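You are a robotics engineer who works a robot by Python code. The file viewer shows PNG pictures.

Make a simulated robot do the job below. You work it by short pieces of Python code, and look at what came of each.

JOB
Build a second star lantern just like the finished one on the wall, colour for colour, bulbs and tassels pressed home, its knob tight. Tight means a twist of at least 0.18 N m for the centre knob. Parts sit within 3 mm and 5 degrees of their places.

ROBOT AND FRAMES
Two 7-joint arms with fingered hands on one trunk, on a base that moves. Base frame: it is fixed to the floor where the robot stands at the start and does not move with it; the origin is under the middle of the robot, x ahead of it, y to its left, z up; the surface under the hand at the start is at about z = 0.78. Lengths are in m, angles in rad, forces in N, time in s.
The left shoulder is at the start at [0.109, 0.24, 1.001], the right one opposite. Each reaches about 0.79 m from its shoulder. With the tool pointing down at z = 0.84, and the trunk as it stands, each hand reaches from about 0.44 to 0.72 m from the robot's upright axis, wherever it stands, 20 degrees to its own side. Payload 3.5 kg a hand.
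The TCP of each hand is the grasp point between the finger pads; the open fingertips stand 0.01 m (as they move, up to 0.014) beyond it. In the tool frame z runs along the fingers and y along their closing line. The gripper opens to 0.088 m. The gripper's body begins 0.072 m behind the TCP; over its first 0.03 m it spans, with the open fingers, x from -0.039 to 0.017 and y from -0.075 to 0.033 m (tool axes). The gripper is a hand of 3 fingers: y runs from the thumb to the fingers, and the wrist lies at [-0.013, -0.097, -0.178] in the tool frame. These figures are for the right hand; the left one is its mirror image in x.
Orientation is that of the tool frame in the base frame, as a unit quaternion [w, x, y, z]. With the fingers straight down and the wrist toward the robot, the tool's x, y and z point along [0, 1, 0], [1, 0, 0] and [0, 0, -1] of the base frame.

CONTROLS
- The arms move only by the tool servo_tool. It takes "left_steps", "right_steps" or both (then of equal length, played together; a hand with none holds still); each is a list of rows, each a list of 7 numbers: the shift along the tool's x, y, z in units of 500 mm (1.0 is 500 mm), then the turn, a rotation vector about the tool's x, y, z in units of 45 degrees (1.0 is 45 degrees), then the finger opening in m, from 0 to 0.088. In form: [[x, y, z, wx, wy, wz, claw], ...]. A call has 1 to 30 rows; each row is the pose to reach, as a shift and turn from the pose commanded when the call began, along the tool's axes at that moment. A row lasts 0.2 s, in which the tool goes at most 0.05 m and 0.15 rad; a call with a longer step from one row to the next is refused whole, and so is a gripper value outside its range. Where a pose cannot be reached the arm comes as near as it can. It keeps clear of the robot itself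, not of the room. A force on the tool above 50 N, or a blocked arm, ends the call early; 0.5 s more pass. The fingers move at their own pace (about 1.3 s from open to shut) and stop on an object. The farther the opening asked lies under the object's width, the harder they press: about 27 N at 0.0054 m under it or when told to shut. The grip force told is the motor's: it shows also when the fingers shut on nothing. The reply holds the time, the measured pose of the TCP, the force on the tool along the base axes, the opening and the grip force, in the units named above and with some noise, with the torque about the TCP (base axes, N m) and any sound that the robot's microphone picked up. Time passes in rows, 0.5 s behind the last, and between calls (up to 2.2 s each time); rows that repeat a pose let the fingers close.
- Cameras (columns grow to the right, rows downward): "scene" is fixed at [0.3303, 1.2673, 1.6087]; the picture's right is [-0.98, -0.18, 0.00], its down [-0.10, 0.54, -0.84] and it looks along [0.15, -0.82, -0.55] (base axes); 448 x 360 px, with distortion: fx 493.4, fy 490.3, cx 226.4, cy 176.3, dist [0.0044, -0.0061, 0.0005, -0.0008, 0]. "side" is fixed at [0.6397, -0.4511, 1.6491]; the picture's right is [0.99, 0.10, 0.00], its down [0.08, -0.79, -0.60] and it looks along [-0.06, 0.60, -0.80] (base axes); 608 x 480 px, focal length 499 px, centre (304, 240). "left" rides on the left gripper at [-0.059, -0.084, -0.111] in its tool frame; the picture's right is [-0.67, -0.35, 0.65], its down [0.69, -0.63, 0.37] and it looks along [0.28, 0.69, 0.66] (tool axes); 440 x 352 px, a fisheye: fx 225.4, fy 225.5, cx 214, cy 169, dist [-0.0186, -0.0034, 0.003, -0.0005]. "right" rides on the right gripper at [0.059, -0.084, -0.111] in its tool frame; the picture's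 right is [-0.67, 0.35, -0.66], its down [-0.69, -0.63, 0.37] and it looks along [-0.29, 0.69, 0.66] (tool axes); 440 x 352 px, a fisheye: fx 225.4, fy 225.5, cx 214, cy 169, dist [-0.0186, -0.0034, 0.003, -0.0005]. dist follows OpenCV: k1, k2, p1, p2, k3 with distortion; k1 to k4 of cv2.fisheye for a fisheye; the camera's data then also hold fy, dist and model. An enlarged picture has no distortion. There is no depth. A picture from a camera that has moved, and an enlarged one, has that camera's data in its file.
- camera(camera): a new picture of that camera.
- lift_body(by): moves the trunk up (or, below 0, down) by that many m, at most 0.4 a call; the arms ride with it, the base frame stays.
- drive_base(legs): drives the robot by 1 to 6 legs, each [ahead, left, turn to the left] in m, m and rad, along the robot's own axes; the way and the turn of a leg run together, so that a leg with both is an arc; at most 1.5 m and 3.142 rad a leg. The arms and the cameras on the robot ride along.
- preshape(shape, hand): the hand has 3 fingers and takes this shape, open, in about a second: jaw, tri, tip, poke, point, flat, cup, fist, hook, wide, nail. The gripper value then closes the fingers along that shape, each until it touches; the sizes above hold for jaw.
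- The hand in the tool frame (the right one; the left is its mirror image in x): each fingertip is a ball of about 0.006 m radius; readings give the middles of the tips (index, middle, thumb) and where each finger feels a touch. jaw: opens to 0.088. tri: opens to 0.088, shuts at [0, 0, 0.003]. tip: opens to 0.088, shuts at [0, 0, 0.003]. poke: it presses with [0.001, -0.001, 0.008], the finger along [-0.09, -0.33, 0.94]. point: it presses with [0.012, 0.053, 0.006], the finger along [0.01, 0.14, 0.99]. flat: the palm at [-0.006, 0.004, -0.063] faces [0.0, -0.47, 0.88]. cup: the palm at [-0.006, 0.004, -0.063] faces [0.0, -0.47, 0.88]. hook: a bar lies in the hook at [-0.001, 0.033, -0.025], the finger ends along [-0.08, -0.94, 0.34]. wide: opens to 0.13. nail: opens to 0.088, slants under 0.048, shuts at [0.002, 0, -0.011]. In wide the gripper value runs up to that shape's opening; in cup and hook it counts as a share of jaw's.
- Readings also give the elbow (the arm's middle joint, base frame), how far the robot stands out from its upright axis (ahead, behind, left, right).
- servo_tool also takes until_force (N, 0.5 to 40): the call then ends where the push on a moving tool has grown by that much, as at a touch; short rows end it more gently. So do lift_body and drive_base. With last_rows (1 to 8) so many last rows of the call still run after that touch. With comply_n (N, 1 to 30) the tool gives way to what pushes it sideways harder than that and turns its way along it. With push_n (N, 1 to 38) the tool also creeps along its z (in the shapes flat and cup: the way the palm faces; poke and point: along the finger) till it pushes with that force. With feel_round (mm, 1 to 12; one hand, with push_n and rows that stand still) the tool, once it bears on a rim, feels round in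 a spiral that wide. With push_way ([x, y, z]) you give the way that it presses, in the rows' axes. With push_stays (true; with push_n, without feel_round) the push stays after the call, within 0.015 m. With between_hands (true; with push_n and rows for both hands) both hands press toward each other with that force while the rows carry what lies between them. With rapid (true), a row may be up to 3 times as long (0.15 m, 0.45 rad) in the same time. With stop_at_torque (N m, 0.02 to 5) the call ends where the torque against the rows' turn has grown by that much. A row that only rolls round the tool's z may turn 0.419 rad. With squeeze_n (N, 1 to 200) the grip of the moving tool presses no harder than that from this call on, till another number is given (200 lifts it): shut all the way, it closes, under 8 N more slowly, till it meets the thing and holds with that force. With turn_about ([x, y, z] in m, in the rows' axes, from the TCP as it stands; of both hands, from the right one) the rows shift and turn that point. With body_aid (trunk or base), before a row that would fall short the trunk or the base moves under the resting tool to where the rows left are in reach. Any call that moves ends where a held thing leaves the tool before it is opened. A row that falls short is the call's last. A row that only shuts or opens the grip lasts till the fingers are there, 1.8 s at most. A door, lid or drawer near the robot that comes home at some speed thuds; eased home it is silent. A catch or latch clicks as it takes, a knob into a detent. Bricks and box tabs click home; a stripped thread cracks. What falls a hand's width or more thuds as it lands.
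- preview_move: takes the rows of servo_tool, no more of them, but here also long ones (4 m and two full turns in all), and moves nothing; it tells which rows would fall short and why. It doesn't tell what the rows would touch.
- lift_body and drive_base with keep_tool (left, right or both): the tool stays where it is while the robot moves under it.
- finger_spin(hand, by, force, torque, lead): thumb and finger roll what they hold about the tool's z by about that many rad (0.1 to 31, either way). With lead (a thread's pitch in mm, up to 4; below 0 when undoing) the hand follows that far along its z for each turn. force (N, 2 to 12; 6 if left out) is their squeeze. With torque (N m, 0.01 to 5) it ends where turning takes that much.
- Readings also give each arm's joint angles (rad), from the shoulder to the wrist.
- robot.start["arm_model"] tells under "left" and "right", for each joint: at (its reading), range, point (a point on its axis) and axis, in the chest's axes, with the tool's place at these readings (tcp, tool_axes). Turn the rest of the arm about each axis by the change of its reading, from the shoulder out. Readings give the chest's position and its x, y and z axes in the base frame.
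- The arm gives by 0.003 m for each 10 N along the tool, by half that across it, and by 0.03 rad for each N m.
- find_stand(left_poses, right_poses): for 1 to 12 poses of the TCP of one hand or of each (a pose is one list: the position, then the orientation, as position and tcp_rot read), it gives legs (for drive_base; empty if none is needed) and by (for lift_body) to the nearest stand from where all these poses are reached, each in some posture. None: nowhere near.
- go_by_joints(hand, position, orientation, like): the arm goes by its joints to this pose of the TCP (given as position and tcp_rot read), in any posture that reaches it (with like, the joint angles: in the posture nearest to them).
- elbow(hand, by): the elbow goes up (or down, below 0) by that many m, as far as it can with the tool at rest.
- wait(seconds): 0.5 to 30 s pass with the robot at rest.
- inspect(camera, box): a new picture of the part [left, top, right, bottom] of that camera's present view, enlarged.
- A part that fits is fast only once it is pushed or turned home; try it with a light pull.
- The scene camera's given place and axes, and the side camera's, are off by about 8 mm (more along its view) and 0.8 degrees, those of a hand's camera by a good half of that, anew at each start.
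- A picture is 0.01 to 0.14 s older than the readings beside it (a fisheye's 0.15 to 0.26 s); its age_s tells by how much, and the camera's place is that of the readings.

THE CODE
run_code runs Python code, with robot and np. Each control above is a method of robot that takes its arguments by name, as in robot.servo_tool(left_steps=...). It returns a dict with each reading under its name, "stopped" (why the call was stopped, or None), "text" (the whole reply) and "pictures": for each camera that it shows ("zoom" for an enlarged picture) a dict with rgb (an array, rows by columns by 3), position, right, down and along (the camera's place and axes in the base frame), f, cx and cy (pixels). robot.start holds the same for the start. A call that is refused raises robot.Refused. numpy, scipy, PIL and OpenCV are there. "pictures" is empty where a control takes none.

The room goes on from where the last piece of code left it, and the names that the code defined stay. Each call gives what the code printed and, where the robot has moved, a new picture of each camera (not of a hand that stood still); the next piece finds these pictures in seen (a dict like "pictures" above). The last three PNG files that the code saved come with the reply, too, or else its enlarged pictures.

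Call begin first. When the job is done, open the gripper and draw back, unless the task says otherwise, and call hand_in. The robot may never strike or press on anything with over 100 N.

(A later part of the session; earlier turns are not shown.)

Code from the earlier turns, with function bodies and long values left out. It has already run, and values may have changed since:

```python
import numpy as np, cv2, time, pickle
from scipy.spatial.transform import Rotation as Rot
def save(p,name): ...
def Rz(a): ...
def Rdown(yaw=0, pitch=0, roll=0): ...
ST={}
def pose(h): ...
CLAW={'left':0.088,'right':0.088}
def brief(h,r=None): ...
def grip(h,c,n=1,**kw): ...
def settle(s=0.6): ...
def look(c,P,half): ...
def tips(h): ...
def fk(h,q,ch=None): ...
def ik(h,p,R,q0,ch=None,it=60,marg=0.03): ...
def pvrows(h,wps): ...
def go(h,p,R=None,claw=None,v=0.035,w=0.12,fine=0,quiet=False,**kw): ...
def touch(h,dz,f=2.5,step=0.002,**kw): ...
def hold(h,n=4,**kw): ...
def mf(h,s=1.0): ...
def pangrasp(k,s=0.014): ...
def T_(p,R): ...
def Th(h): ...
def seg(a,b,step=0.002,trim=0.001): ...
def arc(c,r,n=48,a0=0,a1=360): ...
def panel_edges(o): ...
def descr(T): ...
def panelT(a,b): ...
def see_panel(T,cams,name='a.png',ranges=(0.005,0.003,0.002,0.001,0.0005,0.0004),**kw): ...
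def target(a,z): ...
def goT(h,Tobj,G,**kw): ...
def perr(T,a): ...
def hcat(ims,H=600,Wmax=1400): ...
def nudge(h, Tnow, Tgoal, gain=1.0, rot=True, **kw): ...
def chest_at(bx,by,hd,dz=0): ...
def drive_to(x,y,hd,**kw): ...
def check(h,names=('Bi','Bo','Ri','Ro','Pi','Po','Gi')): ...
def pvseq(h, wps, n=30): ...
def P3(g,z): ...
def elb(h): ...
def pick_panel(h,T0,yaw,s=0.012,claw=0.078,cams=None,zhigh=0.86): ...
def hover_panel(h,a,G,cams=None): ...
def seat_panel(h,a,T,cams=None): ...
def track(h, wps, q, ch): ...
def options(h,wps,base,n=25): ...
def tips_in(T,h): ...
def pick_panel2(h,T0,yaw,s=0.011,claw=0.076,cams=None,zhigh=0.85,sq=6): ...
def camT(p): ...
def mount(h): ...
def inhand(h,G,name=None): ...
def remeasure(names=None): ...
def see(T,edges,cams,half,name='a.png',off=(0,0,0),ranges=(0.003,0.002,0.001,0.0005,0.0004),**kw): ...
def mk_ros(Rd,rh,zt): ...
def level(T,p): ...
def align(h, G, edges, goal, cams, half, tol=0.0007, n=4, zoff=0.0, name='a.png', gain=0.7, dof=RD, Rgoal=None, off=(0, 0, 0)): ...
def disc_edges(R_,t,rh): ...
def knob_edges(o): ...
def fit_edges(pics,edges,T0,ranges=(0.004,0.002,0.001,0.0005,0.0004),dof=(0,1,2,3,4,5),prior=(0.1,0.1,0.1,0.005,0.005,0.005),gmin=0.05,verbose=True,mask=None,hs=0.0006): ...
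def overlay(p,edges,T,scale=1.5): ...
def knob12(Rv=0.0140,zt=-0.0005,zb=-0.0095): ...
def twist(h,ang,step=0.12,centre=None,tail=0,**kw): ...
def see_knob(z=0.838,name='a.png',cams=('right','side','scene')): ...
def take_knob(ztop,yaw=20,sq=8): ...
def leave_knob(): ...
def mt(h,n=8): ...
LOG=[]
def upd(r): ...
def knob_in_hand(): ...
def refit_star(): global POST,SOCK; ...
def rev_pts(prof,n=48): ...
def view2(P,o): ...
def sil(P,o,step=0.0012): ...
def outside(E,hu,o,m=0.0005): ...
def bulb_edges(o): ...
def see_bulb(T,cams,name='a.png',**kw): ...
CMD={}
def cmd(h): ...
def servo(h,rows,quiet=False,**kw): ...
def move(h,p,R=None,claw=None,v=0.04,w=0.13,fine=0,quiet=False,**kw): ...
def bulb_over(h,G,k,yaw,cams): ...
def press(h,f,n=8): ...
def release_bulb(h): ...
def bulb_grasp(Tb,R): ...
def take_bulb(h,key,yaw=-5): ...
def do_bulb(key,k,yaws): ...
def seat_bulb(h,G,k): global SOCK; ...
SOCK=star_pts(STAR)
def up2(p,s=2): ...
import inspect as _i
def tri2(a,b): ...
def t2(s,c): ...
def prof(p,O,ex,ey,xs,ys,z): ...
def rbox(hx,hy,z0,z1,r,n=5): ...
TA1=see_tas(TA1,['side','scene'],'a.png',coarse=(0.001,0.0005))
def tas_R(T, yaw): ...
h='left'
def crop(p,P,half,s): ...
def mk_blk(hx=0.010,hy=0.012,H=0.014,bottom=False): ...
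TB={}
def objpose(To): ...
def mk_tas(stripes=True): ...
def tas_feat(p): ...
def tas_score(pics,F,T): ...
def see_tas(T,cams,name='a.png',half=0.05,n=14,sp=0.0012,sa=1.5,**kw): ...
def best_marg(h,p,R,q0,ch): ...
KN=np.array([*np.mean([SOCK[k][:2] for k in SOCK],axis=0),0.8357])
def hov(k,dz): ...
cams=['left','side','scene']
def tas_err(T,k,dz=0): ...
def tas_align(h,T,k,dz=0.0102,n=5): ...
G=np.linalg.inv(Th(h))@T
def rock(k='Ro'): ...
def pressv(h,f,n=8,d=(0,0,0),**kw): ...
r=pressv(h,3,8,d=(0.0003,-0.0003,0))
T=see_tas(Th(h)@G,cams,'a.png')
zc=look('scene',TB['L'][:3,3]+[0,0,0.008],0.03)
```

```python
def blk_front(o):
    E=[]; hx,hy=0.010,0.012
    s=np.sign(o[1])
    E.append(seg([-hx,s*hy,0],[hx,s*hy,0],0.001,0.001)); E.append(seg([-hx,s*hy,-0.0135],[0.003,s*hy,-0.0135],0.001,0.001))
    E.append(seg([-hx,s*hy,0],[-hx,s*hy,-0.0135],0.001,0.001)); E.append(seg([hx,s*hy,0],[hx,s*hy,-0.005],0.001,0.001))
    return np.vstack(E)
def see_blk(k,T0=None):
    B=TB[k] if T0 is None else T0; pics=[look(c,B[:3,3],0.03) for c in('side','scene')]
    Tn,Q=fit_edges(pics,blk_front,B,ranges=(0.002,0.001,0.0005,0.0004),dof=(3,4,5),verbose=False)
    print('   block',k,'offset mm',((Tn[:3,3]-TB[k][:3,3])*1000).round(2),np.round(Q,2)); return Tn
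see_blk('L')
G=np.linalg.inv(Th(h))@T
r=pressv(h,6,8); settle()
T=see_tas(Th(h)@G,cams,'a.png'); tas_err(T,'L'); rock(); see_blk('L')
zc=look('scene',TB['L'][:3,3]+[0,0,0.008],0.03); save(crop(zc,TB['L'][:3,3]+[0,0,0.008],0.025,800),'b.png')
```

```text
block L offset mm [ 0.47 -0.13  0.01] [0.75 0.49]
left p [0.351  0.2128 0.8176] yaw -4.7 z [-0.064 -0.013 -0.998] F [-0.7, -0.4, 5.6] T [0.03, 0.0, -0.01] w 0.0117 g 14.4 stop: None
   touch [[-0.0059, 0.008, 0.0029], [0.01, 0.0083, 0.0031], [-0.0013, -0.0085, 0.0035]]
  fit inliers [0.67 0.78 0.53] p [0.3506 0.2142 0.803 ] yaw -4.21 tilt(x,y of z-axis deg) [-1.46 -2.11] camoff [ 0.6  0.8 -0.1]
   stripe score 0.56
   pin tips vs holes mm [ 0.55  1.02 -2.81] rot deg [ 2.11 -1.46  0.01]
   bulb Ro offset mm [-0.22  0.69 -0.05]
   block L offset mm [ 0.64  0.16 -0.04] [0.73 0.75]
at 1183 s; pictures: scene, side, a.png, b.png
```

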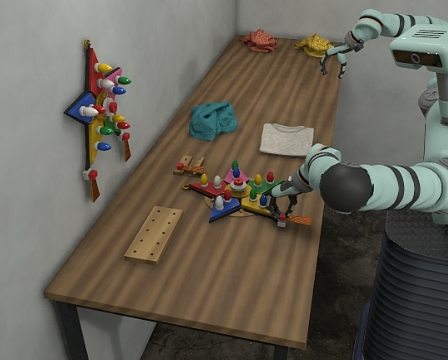

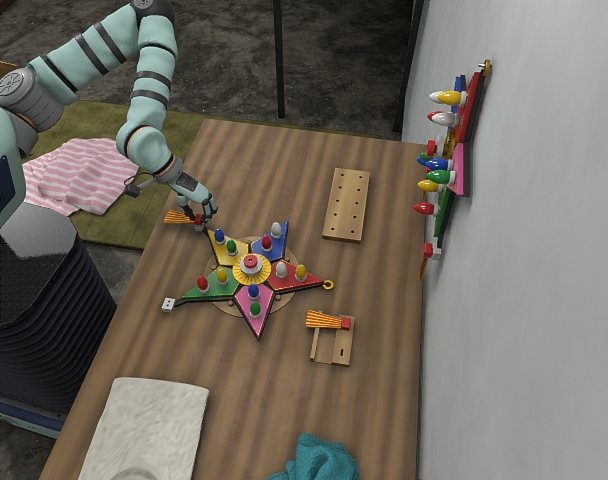

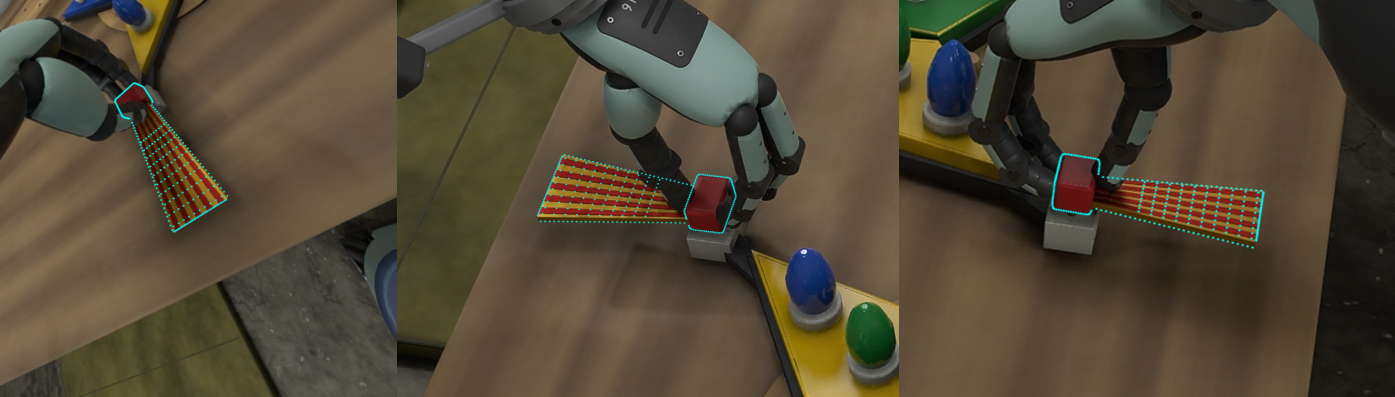

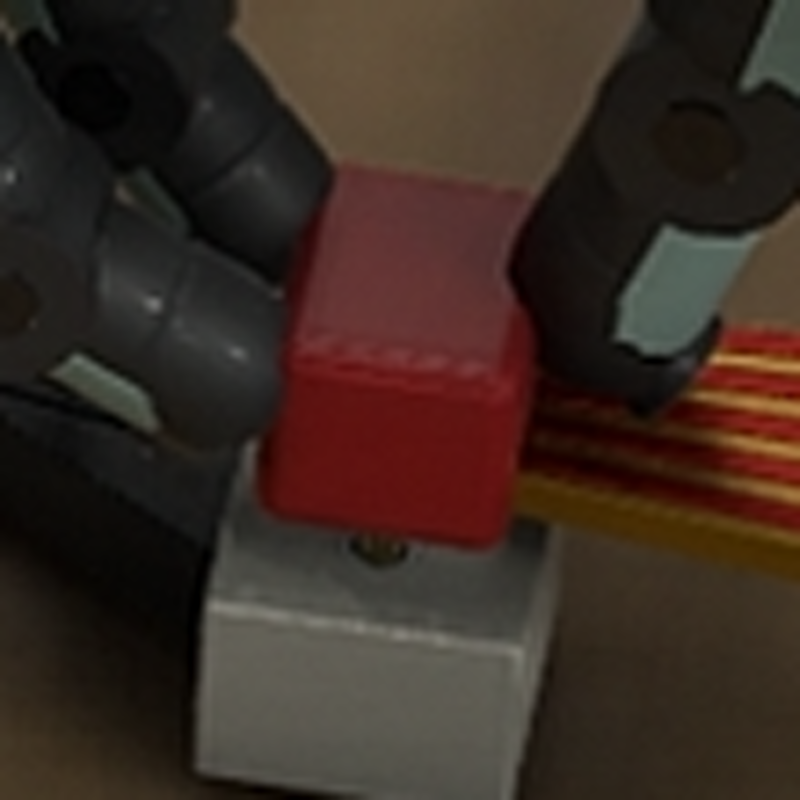

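```python
n0=len(LOG)
for f in (8.5,11,13):
    G=np.linalg.inv(Th(h))@T
    r=pressv(h,f,9); settle()
    T=see_tas(Th(h)@G,cams,'a.png'); e,rv=tas_err(T,'L'); Tb=rock(); see_blk('L')
    if Tb[2,3]-SOCK['Ro'][2]>0.001: print('rocks'); break
    if any('snap' in l[1] for l in LOG[n0:]): break
zc=look('scene',TB['L'][:3,3]+[0,0,0.008],0.03); save(crop(zc,TB['L'][:3,3]+[0,0,0.008],0.025,800),'b.png')
```

```text
left p [0.35   0.2117 0.8152] yaw -4.7 z [-0.064 -0.01  -0.998] F [0.1, 0.0, 7.4] T [0.02, 0.01, 0.0] w 0.0123 g 13.9 stop: None
   touch [[-0.0059, 0.0085, 0.0029], [0.0081, 0.0078, 0.0028], [0.0001, -0.0099, 0.0025]]
  fit inliers [0.6  0.78 0.57] p [0.3504 0.2145 0.8009] yaw -4.59 tilt(x,y of z-axis deg) [-2.39 -2.72] camoff [ 0.5  0.3 -0.7]
   stripe score 0.62
   pin tips vs holes mm [ 0.46  1.34 -4.95] rot deg [ 2.73 -2.38 -0.33]
   bulb Ro offset mm [-0.87  0.86  3.09]
   block L offset mm [ 0.4   1.09 -0.96] [0.71 0.63]
rocks
at 1186 s; pictures: scene, side, a.png, b.png
```

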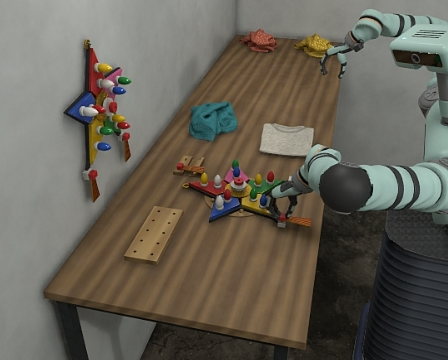

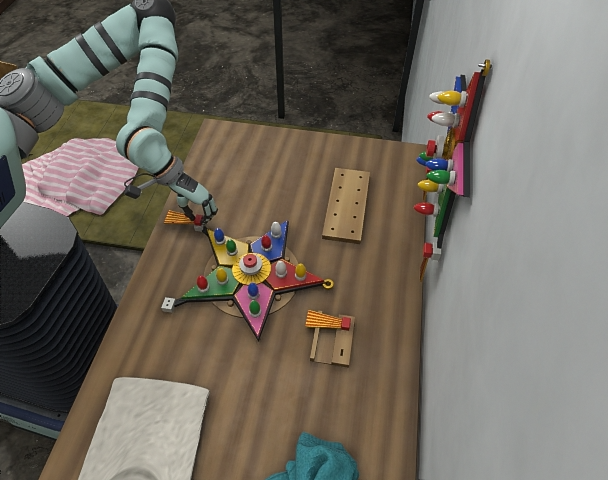

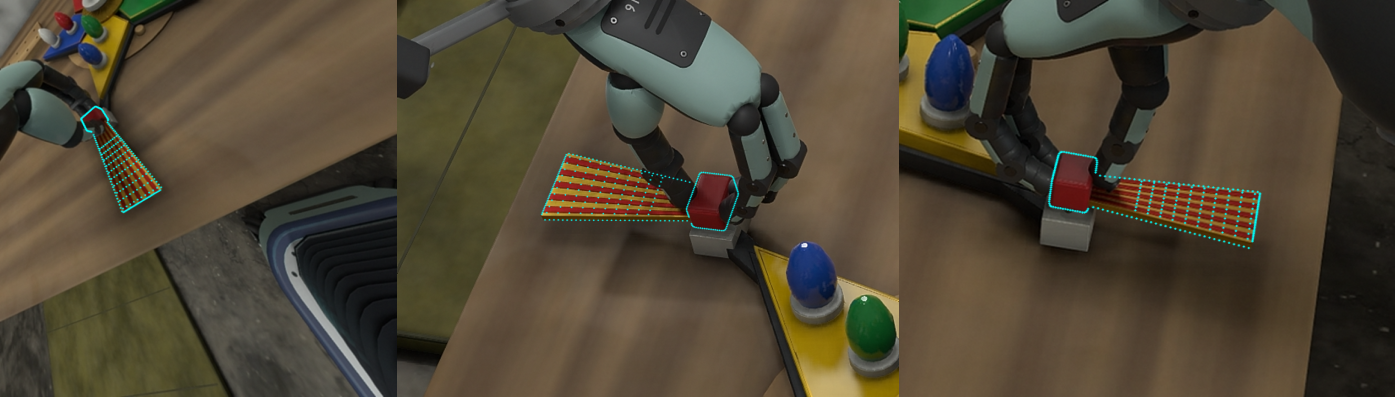

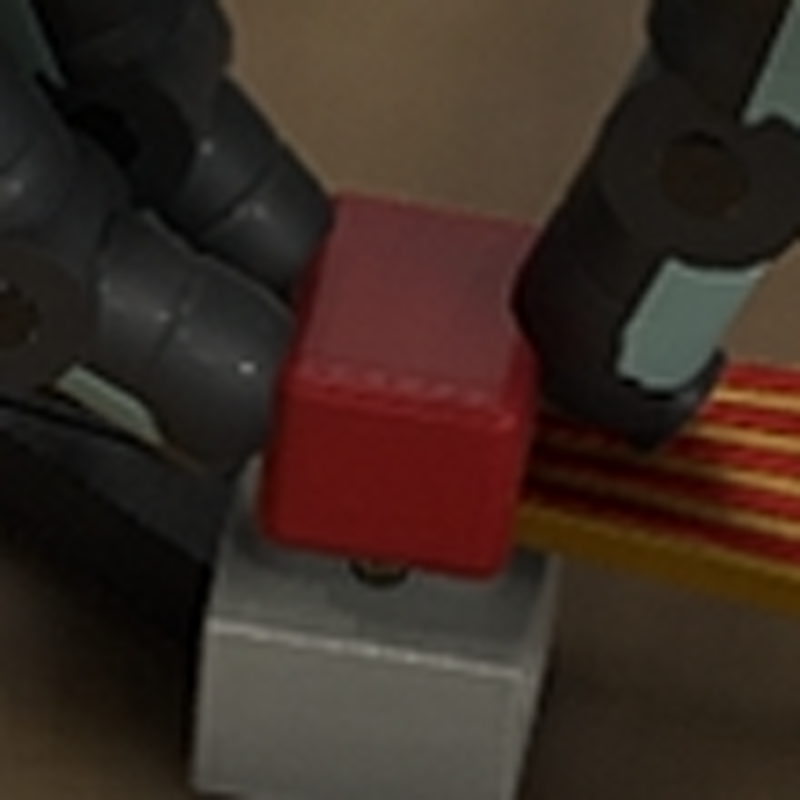

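```python
G=np.linalg.inv(Th(h))@T
r=pressv(h,3,10); settle()
T=see_tas(Th(h)@G,cams,None); e,rv=tas_err(T,'L'); Tb=rock(); see_blk('L')
for yw in (20,35,45,60):
    print(yw,pvseq('right',[(np.array([0.40,-0.15,0.95]),Rdown(0)),(P3(KN,0.90),Rdown(yw)),(P3(KN,0.84),Rdown(yw))]))
elb('left'); elb('right'); print(pose('right')[0])
```

```text
left p [0.3506 0.2118 0.8168] yaw -4.7 z [-0.064 -0.01  -0.998] F [0.8, -0.7, 2.7] T [-0.03, -0.02, -0.01] w 0.0122 g 14.1 stop: None
   touch [[-0.0047, 0.0085, 0.0028], [0.0076, 0.0079, 0.0031], [0.0004, -0.0085, 0.0033]]
  fit inliers [0.65 0.75 0.53] p [0.3505 0.2147 0.802 ] yaw -4.40 tilt(x,y of z-axis deg) [-1.52 -2.67] camoff [ 0.9  0.8 -0.7]
   stripe score 0.63
   pin tips vs holes mm [ 0.45  1.58 -3.86] rot deg [ 2.67 -1.52 -0.17]
   bulb Ro offset mm [-0.73  0.15 -0.09]
   block L offset mm [0.52 1.07 0.37] [0.69 0.53]
20 (11 rows) every row is in reach
35 (11 rows) every row is in reach
45 (11 rows) right hand would fall short: row 10, 11 (row 10: joint 7 at its end (1 is at the shoulder); short by 0.046 m and 0.14 rad; another posture of the arm reaches the last pose; with body_aid the robot looks for a place from which the rows are in reach)
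60 (11 rows) right hand would fall short: row 8, 9, 10, 11 (row 8: joint 7 at its end (1 is at the shoulder); short by 0.006 m and 0.035 rad; another posture of the arm reaches the last pose; with body_aid the robot looks for a place from which the rows are in reach)
  elbow [0.2357, 0.499, 1.1118] q [2.105, 1.381, -1.822, 2.405, 1.408, -1.408, 2.154]
  elbow [-0.1287, -0.4077, 1.1305] q [1.375, 2.1, -0.646, 2.162, -1.934, 1.513, -2.676]
[ 0.2333 -0.3437  1.0015]
at 1189 s; pictures: scene, side, 3081_zoom.png, 3083_zoom.png, 3085_zoom.png
```

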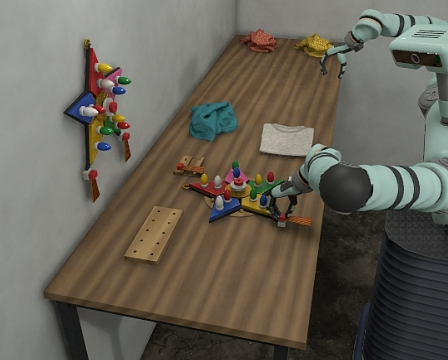

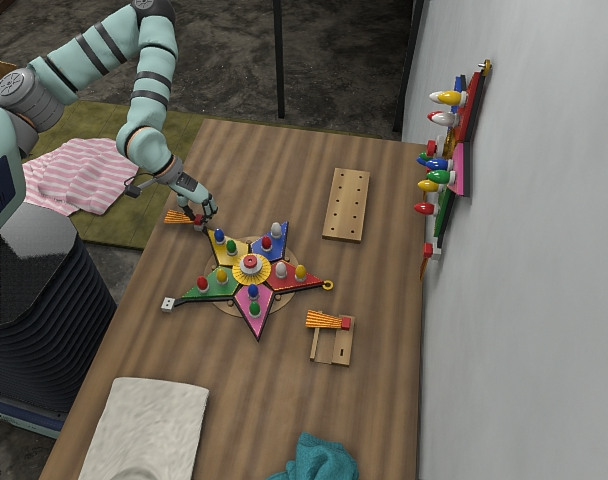

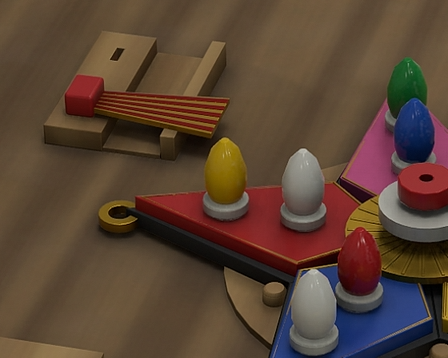

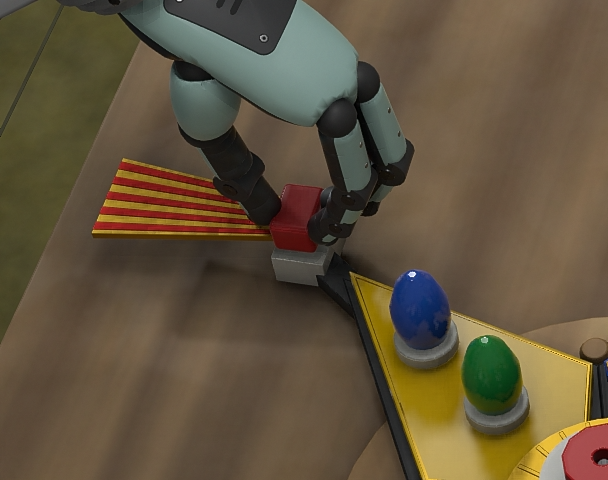

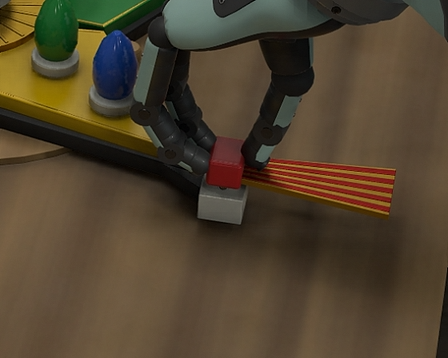

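```python
go('right',np.array([0.40,-0.15,0.95]),Rdown(0),claw=0.003,v=0.025,quiet=True); brief('left')
go('right',P3(KN,0.90)+[0,-0.06,0],Rdown(28),v=0.02,quiet=True); elb('right'); brief('left')
go('right',P3(KN,0.88),Rdown(28),v=0.01,quiet=True); settle()
Tk=see_knob(T_(KN+[-0.0003,0.0005,0],np.eye(3)),['side','scene']) if False else None
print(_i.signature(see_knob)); print(tips('right'))
```

```text
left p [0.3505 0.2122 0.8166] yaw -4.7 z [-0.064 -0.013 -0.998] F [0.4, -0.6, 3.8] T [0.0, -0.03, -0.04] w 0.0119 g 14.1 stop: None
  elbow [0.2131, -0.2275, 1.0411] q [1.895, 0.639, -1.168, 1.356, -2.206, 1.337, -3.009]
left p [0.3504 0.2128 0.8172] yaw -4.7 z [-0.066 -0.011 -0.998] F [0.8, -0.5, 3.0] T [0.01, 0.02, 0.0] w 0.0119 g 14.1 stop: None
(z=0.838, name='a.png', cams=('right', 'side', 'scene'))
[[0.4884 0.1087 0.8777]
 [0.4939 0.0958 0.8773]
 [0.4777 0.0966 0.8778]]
at 1198 s; pictures: scene, right, side
```

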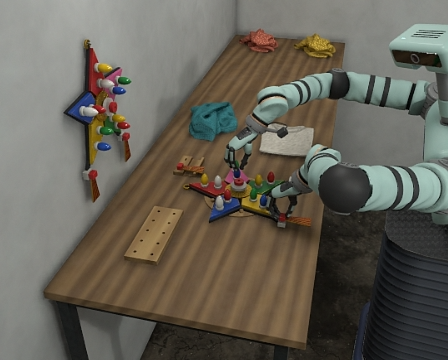

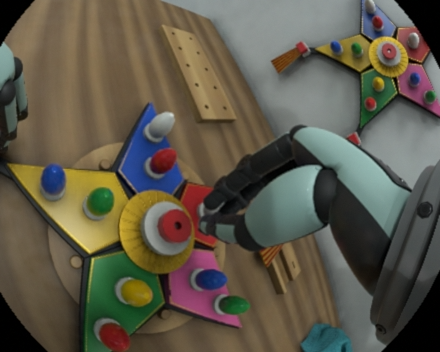

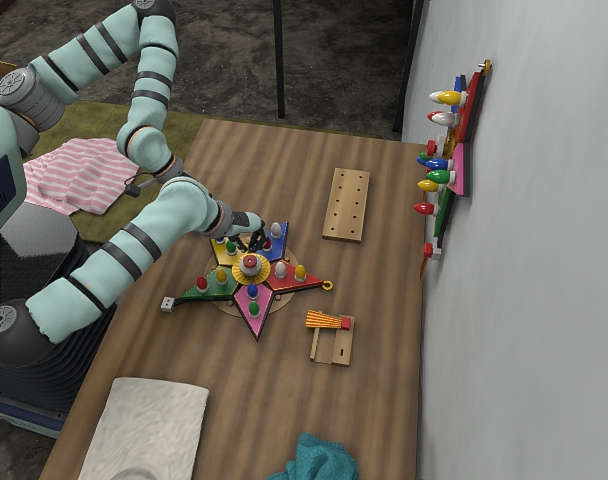

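```python
go('right',np.array([KN[0]-0.002,KN[1]+0.0005,0.853]),Rdown(22),v=0.005,quiet=True); elb('right'); print(tips('right'))
touch('right',0.012,f=2.5,step=0.001)
r=pressv('right',10,8,push_stays=True); brief('left'); print(tips('right')); settle()
zc=look('scene',np.array([0.42,0.15,0.83]),0.11); save(cv2.resize(zc['rgb'],None,fx=2.5,fy=2.5,interpolation=cv2.INTER_CUBIC),'a.png')
```

```text
elbow [0.2257, -0.1832, 1.0239] q [1.895, 0.468, -1.255, 1.302, -2.354, 1.311, -2.751]
[[0.4881 0.1061 0.8498]
 [0.4924 0.0928 0.8494]
 [0.4763 0.0952 0.8499]]
right p [0.483  0.101  0.8463] yaw 22.2 z [ 0.001 -0.003 -1.   ] F [0.7, -0.4, 1.5] T [0.01, 0.03, 0.01] w 0.003 g 0.1 stop: stopped in row 8 (right hand): the force on the tool changed by as much as was asked; the commanded pose now lies on the row's line, as far along as the tool got
   touch [None, None, [0.0027, -0.0105, 0.0095]]
right p [0.4828 0.101  0.8458] yaw 22.2 z [ 0.001 -0.003 -1.   ] F [-1.6, -0.9, 9.9] T [0.02, 0.1, 0.0] w 0.0041 g 0.1 stop: None
   touch [[0.0085, 0.0079, 0.0097], None, [0.0028, -0.011, 0.0107]]
left p [0.3502 0.2129 0.8171] yaw -4.7 z [-0.066 -0.011 -0.998] F [1.2, -0.1, 1.9] T [0.0, -0.02, -0.01] w 0.0118 g 14.0 stop: None
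[[0.4875 0.1084 0.8426]
 [0.4918 0.0951 0.8422]
 [0.4757 0.0977 0.8441]]
at 1204 s; pictures: scene, right, side, a.png
```

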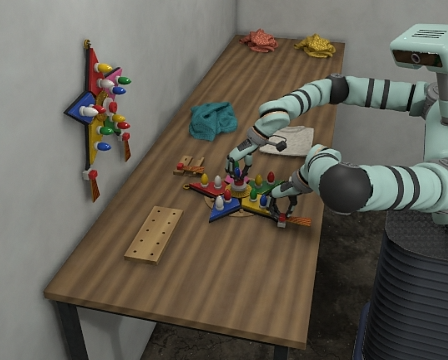

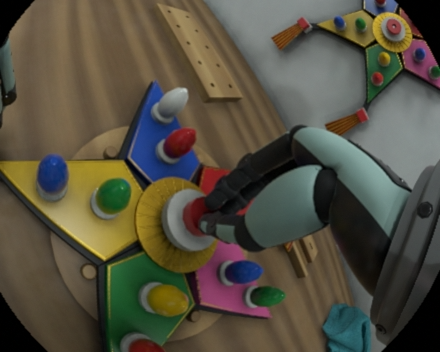

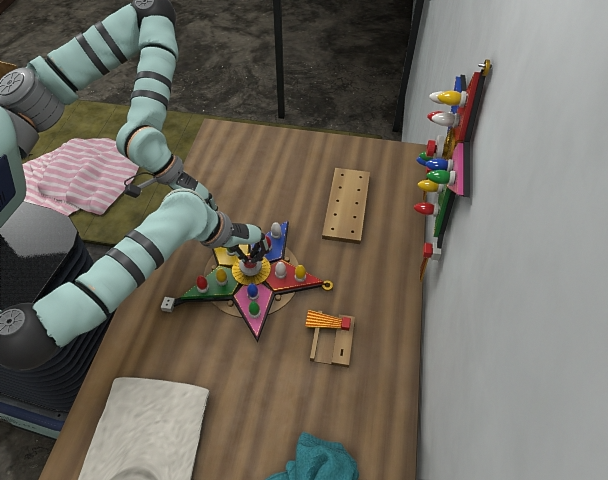

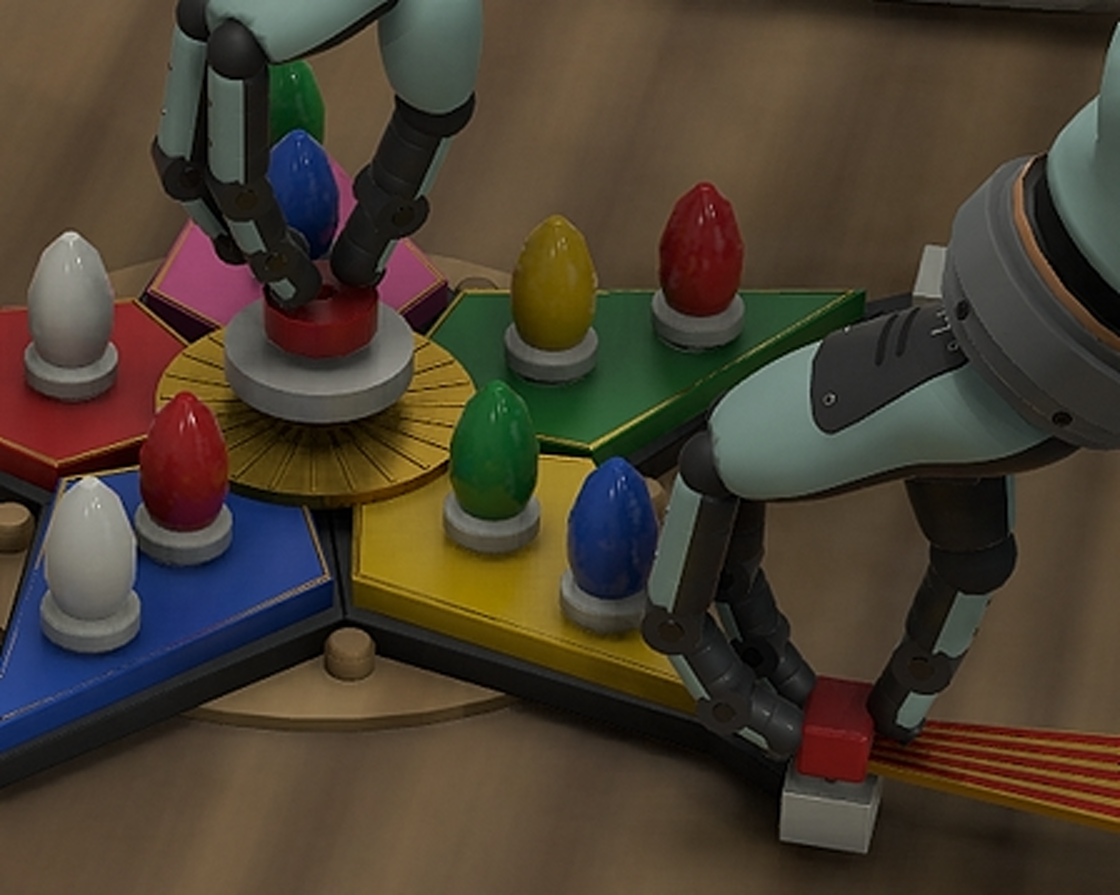

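```python
n0=len(LOG); G=np.linalg.inv(Th('left'))@T
for f in (11,13,15):
    r=pressv('left',f,9); brief('right'); settle()
    T=see_tas(Th('left')@G,['left','scene'],'a.png'); e,rv=tas_err(T,'L'); Tb=rock(); G=np.linalg.inv(Th('left'))@T
    if Tb[2,3]-SOCK['Ro'][2]>0.001: print('rocks'); break
    if any('snap' in l[1] for l in LOG[n0:]): break
zc=look('scene',TB['L'][:3,3]+[0,0,0.008],0.03); save(crop(zc,TB['L'][:3,3]+[0,0,0.008],0.025,800),'b.png')
```

```text
>> heard: snap
left p [0.3494 0.2129 0.8123] yaw -4.8 z [-0.061 -0.013 -0.998] F [0.1, 0.5, 11.0] T [0.01, 0.07, -0.02] w 0.0121 g 14.2 stop: None
   touch [[-0.0043, 0.0078, 0.0035], [0.0109, 0.0079, 0.0029], [0.0005, -0.0101, 0.0054]]
right p [0.482  0.0994 0.846 ] yaw 22.2 z [ 0.004 -0.001 -1.   ] F [1.7, -1.5, 8.3] T [0.0, 0.0, -0.02] w 0.0054 g 1.8 stop: None
  fit inliers [0.35 0.65] p [0.3503 0.2128 0.7961] yaw -4.64 tilt(x,y of z-axis deg) [-2.21 -3.41] camoff [0.7 0.2 0.7]
   stripe score 0.42
   pin tips vs holes mm [ 0.4  -0.19 -9.69] rot deg [ 3.42 -2.2  -0.38]
   bulb Ro offset mm [-1.45 -0.07 -0.03]
at 1206 s; pictures: scene, left, side, a.png, b.png
```

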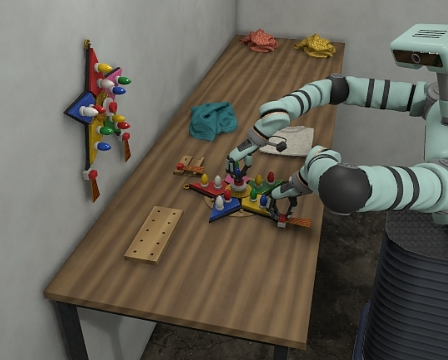

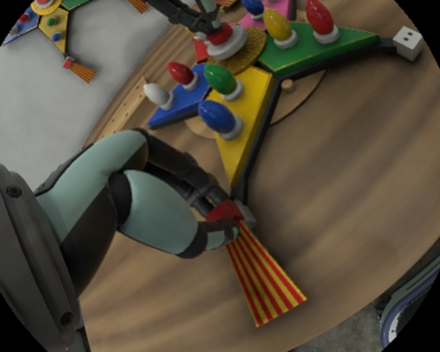

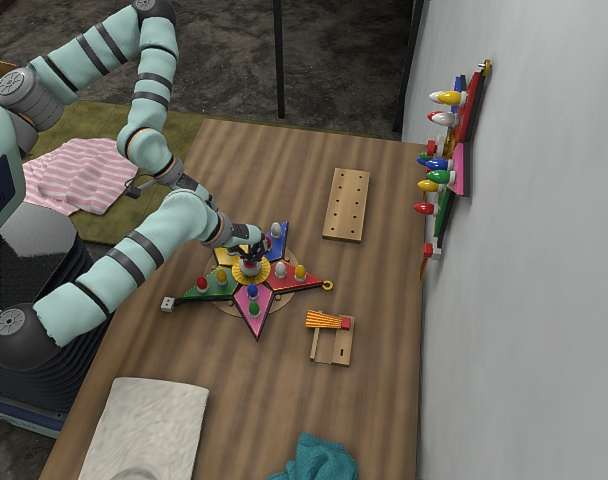

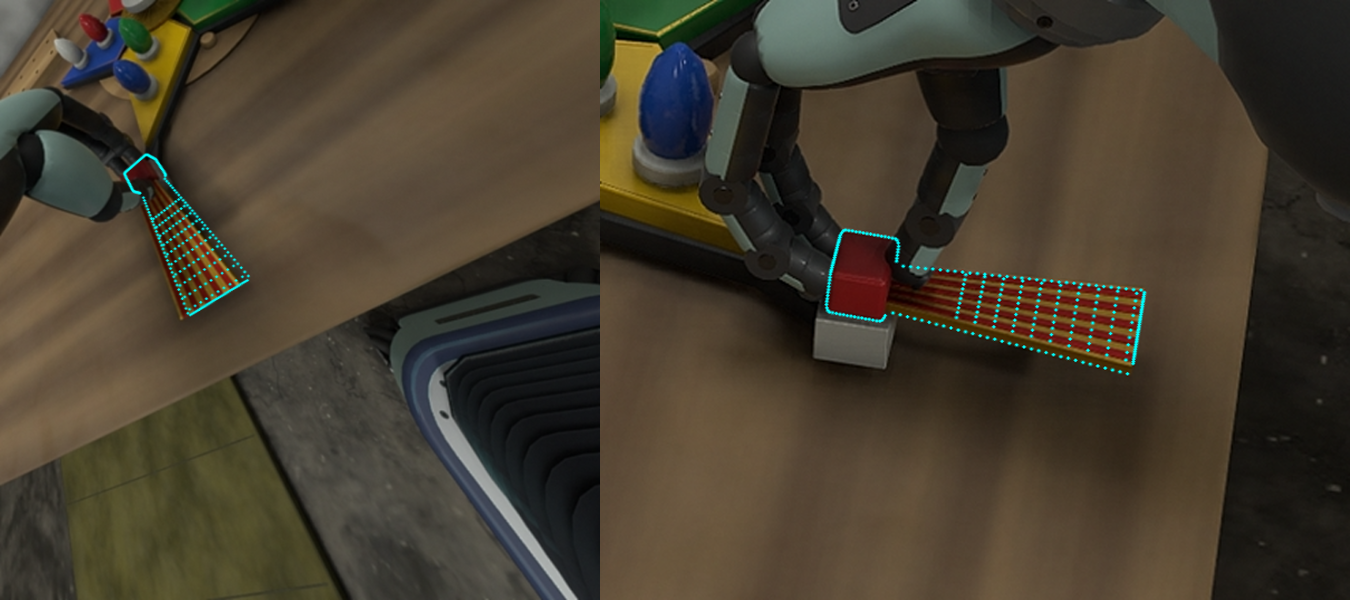

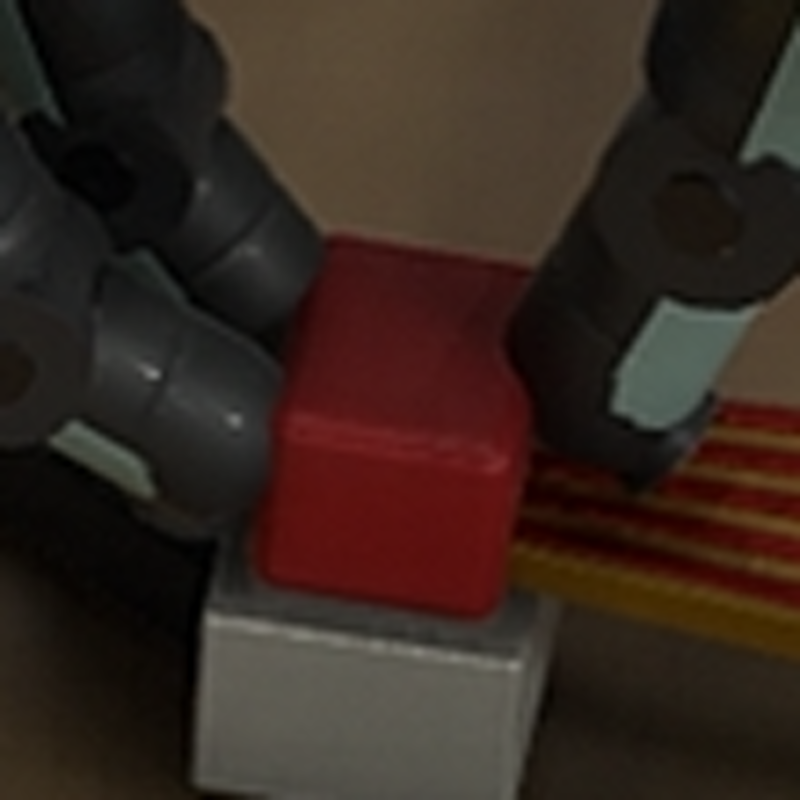

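```python
r=pressv('left',1,8); 
grip('left',0.026); p,R=cmd('left')
r=go('left',p+[0,0,0.025],R,v=0.004,quiet=True,until_force=4)
p,R=cmd('right'); go('right',p+[0,0,0.006],R,v=0.001,quiet=True); go('right',P3(p,0.90),R,v=0.01,quiet=True)
go('right',np.array([0.40,-0.15,0.95]),Rdown(0),v=0.03,quiet=True)
go('right',np.array([0.27,-0.36,1.0]),Rdown(-25),v=0.03,quiet=True)
p,R=cmd('left'); go('left',P3(p,0.90),R,v=0.015,quiet=True); settle()
TBL=see_blk('L'); see_blk('R'); rock()
TL=see_tas(TBL,cams,'a.png'); print((TL[:3,3]-TBL[:3,3])*1000)
zc=look('scene',TB['L'][:3,3]+[0,0,0.008],0.03); zs=look('side',TB['L'][:3,3]+[0,0,0.008],0.03); save(np.hstack([crop(z_,TB['L'][:3,3]+[0,0,0.005],0.025,690) for z_ in (zs,zc)]),'b.png')
```

```text
left p [0.3495 0.2132 0.8127] yaw -4.7 z [-0.068 -0.014 -0.998] F [1.3, -1.5, 0.1] T [0.0, -0.02, 0.0] w 0.0121 g 13.9 stop: None
   touch [[-0.0043, 0.0082, 0.0035], [0.0088, 0.0077, 0.0028], [-0.0007, -0.0076, 0.0025]]
left p [0.3505 0.2124 0.8119] yaw -4.7 z [-0.064 -0.013 -0.998] F [0.0, 1.2, 1.8] T [-0.02, 0.05, 0.0] w 0.026 g 0.0 stop: None
   touch [None, None, [-0.0017, -0.023, 0.0093]]
  !! off target 0.004713809499757108 0.1620352796399195
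  !! off target 0.004153311931458978 0.4438760103566452
   block L offset mm [0.37 1.92 0.38] [0.84 0.59]
   block R offset mm [-2.11  2.15 -0.06] [0.98 0.49]
   bulb Ro offset mm [-1.4  -0.   -0.07]
  fit inliers [0.75 0.77 0.58] p [0.3504 0.2156 0.7985] yaw -4.85 tilt(x,y of z-axis deg) [-1.6  -1.57] camoff [-0.4  0.7 -0.6]
   stripe score 0.70
[-0.1886  0.1694  0.247 ]
at 1224 s; pictures: scene, right, left, side, a.png, b.png
```

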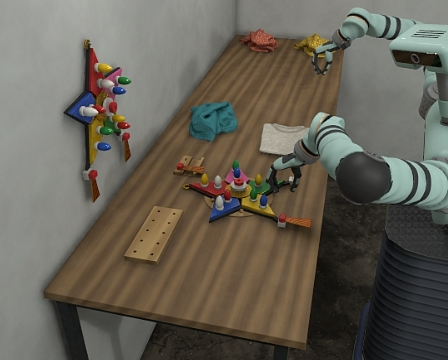

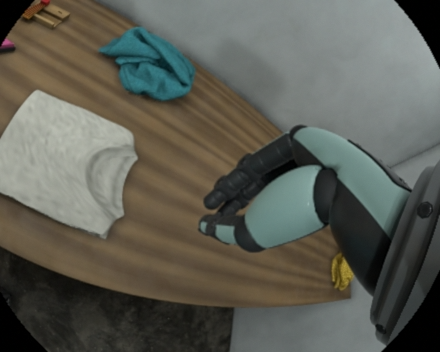

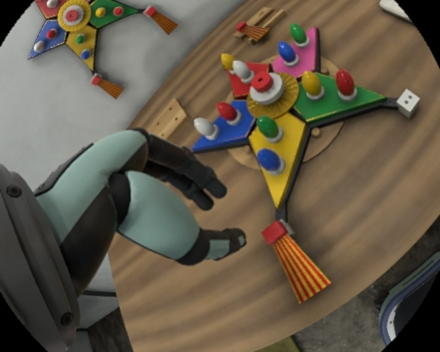

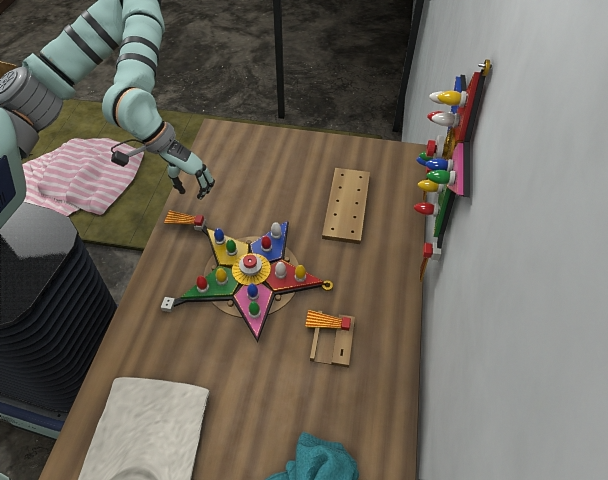

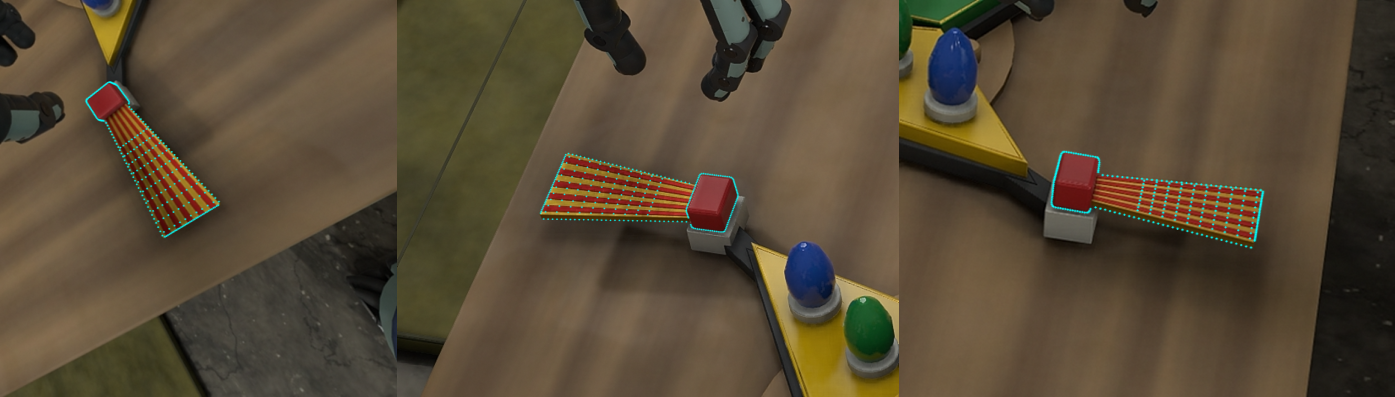

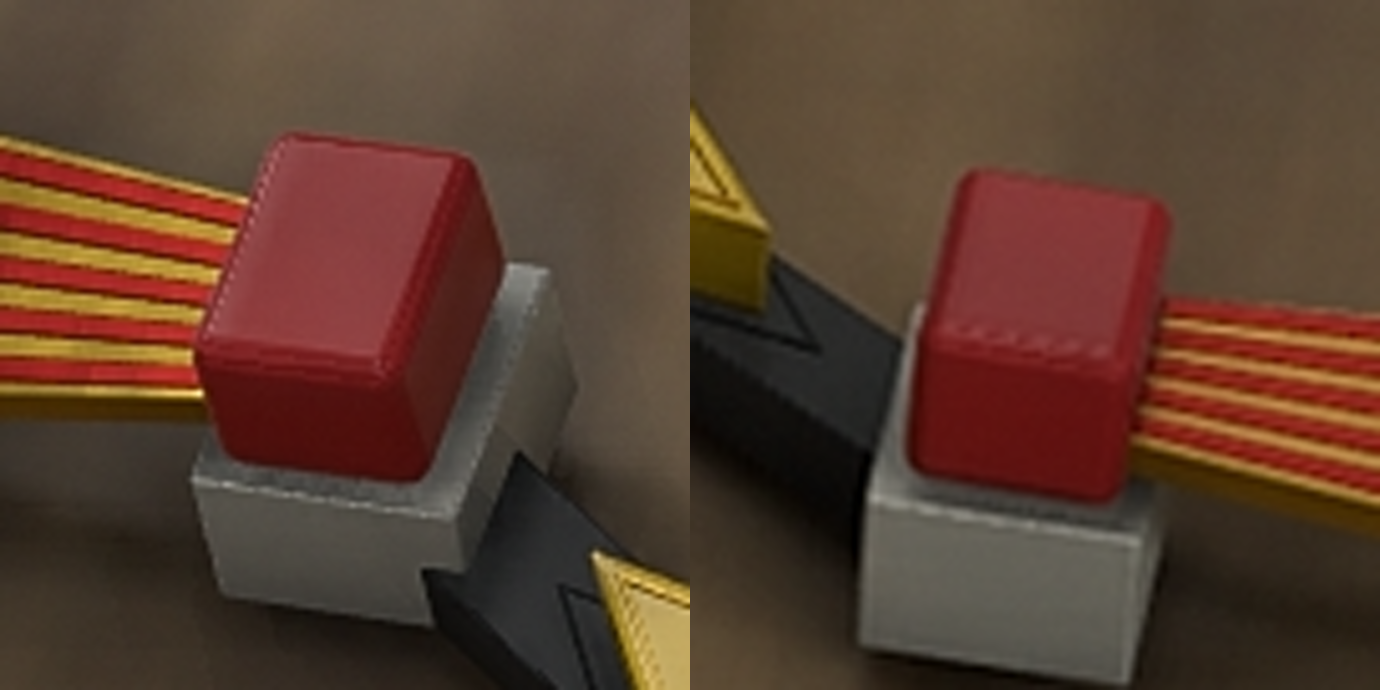

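```python
qr=ST['right_joint angles']; ql=ST['left_joint angles']; print(qr,ql)
pitchR=Rot.from_rotvec([0,np.radians(4),0]).as_matrix()
R1=TA1[:3,:3]@pitchR@Rdown(0); g1=TA1[:3,3]+[0,0,0.015]
print(R1.round(3))
BR=TB['R'][:3,3]+[-0.002,0.002,0.015]
def marg_path(h,wps,q,ch):
    out=[]
    for m in (0.03,0.15,0.3):
        qq=np.array(q); ok=True
        p0,R0_,_,_=fk(h,qq,ch)
        for p,R in wps:
            rv=Rot.from_matrix(R@R0_.T).as_rotvec()
            for s in np.linspace(0,1,9)[1:]:
                qq,o=ik(h,p0+(p-p0)*s,Rot.from_rotvec(rv*s).as_matrix()@R0_,qq,ch,marg=m if s==1 else 0.03,it=100)
            ok&=o; p0,R0_=p,R
        if ok: out=(m,qq.round(2),fk(h,qq,ch)[2][3].round(2))
    return out
for b in [(-0.016,0.12,-10),(-0.016,0.12,0),(-0.016,0.12,10),(-0.016,0.08,18)]:
    print('pick',b,marg_path('right',[(P3(g1,0.9),R1),(g1,R1)],qr,chest_at(*b)))
for b in [(-0.16,0.12,-10),(-0.16,0.12,0),(-0.16,0.12,10),(-0.2,0.12,0),(-0.2,0.1,10),(-0.2,0.05,0)]:
    print('place',b,marg_path('right',[(P3(BR,0.85),R1),(BR,R1)],qr,chest_at(*b)),marg_path('left',[(P3(KN,0.9),Rdown(-30)),(P3(KN,0.845),Rdown(-30))],ql,chest_at(*b)))
```

```text
[1.913, 1.937, -1.185, 2.044, -2.094, 1.613, -2.756] [2.3, 1.461, -1.728, 2.372, 1.751, -1.501, 2.005]
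[[ 0.084  0.994 -0.072]
 [ 0.996 -0.084  0.001]
 [-0.005 -0.072 -0.997]]
pick (-0.016, 0.12, -10) (0.3, array([ 1.81,  0.48, -1.32,  1.04, -2.43,  1.37, -2.56]), array([ 0.37, -0.19,  1.01]))
pick (-0.016, 0.12, 0) (0.3, array([ 1.74,  0.82, -1.33,  1.36, -2.47,  1.42, -2.43]), array([ 0.4 , -0.22,  1.02]))
pick (-0.016, 0.12, 10) (0.3, array([ 1.66,  1.14, -1.34,  1.6 , -2.48,  1.42, -2.32]), array([ 0.42, -0.23,  1.03]))
pick (-0.016, 0.08, 18) (0.3, array([ 1.62,  1.29, -1.35,  1.72, -2.5 ,  1.45, -2.22]), array([ 0.45, -0.25,  1.04]))
place (-0.16, 0.12, -10) (0.3, array([ 1.98,  0.82, -1.58,  2.08, -2.56,  1.58, -1.88]), array([ 0.2 , -0.27,  1.08])) (0.3, array([ 1.97,  1.  , -1.62,  1.7 ,  1.51, -1.03,  1.26]), array([0.29, 0.41, 1.09]))
place (-0.16, 0.12, 0) (0.15, array([ 1.78,  1.06, -1.42,  2.26, -2.71,  1.79, -1.95]), array([ 0.23, -0.28,  1.05])) (0.3, array([ 1.98,  0.7 , -1.56,  1.46,  1.58, -1.03,  1.11]), array([0.27, 0.4 , 1.07]))
place (-0.16, 0.12, 10) (0.03, array([ 1.7 ,  1.34, -1.41,  2.44, -2.72,  1.8 , -1.88]), array([ 0.24, -0.28,  1.06])) (0.3, array([ 2.  ,  0.39, -1.49,  1.16,  1.67, -1.04,  0.91]), array([0.23, 0.38, 1.05]))
place (-0.2, 0.12, 0) (0.3, array([ 1.92,  1.05, -1.59,  2.11, -2.56,  1.56, -1.9 ]), array([ 0.19, -0.26,  1.08])) (0.3, array([ 1.96,  0.62, -1.53,  1.23,  1.67, -1.01,  0.91]), array([0.23, 0.38, 1.06]))
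place (-0.2, 0.1, 10) (0.15, array([ 1.72,  1.25, -1.4 ,  2.27, -2.69,  1.75, -1.94]), array([ 0.22, -0.28,  1.05])) (0.3, array([ 1.97,  0.33, -1.44,  0.92,  1.77, -1.03,  0.66]), array([0.19, 0.35, 1.04]))
place (-0.2, 0.05, 0) (0.3, array([ 1.97,  0.82, -1.58,  1.99, -2.56,  1.65, -1.85]), array([ 0.22, -0.27,  1.07])) (0.3, array([ 1.93,  0.82, -1.54,  1.37,  1.69, -0.96,  0.83]), array([0.22, 0.37, 1.07]))
at 1224 s; pictures: none, as the robot has not moved
```

```python
go('left',np.array([0.30,0.40,1.0]),Rdown(-5),quiet=True); elb('left')
drive_to(-0.028,0.096,-10.6); CMD.clear(); settle()
h='right'
TA1=see_tas(TA1,['side','scene'],'a.png')
R1=Rz(np.degrees(np.arctan2(TA1[1,0],TA1[0,0])))@pitchR@Rdown(0)
g1=TA1[:3,3]+[0,0,0.015]-R1@np.array([-0.0015,0,0])
print(pvseq(h,[(P3(g1,0.90),R1),(g1,R1)]))
go(h,P3(g1,0.90),R1,claw=0.024); elb(h)
```

```text
elbow [0.0275, 0.6194, 1.0658] q [2.501, 2.229, -1.546, 2.391, 2.218, -1.794, 1.344]
base [-0.0254, 0.0898, -0.187] None
  fit inliers [0.86 0.73] p [ 0.6806 -0.0024  0.7917] yaw -4.52 tilt(x,y of z-axis deg) [ 0.3 -0.4] camoff []
   stripe score 0.71
(11 rows) every row is in reach
right p [0.6807 0.0007 0.8994] yaw -4.9 z [-0.074  0.    -0.997] F [-0.6, -0.1, 0.4] T [-0.01, -0.01, -0.02] w 0.0243 g 0.0 stop: None
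  elbow [0.3639, -0.1752, 1.0591] q [2.044, 0.408, -1.309, 0.892, -2.325, 1.513, -2.709]
at 1231 s; pictures: scene, right, left, side, a.png
```

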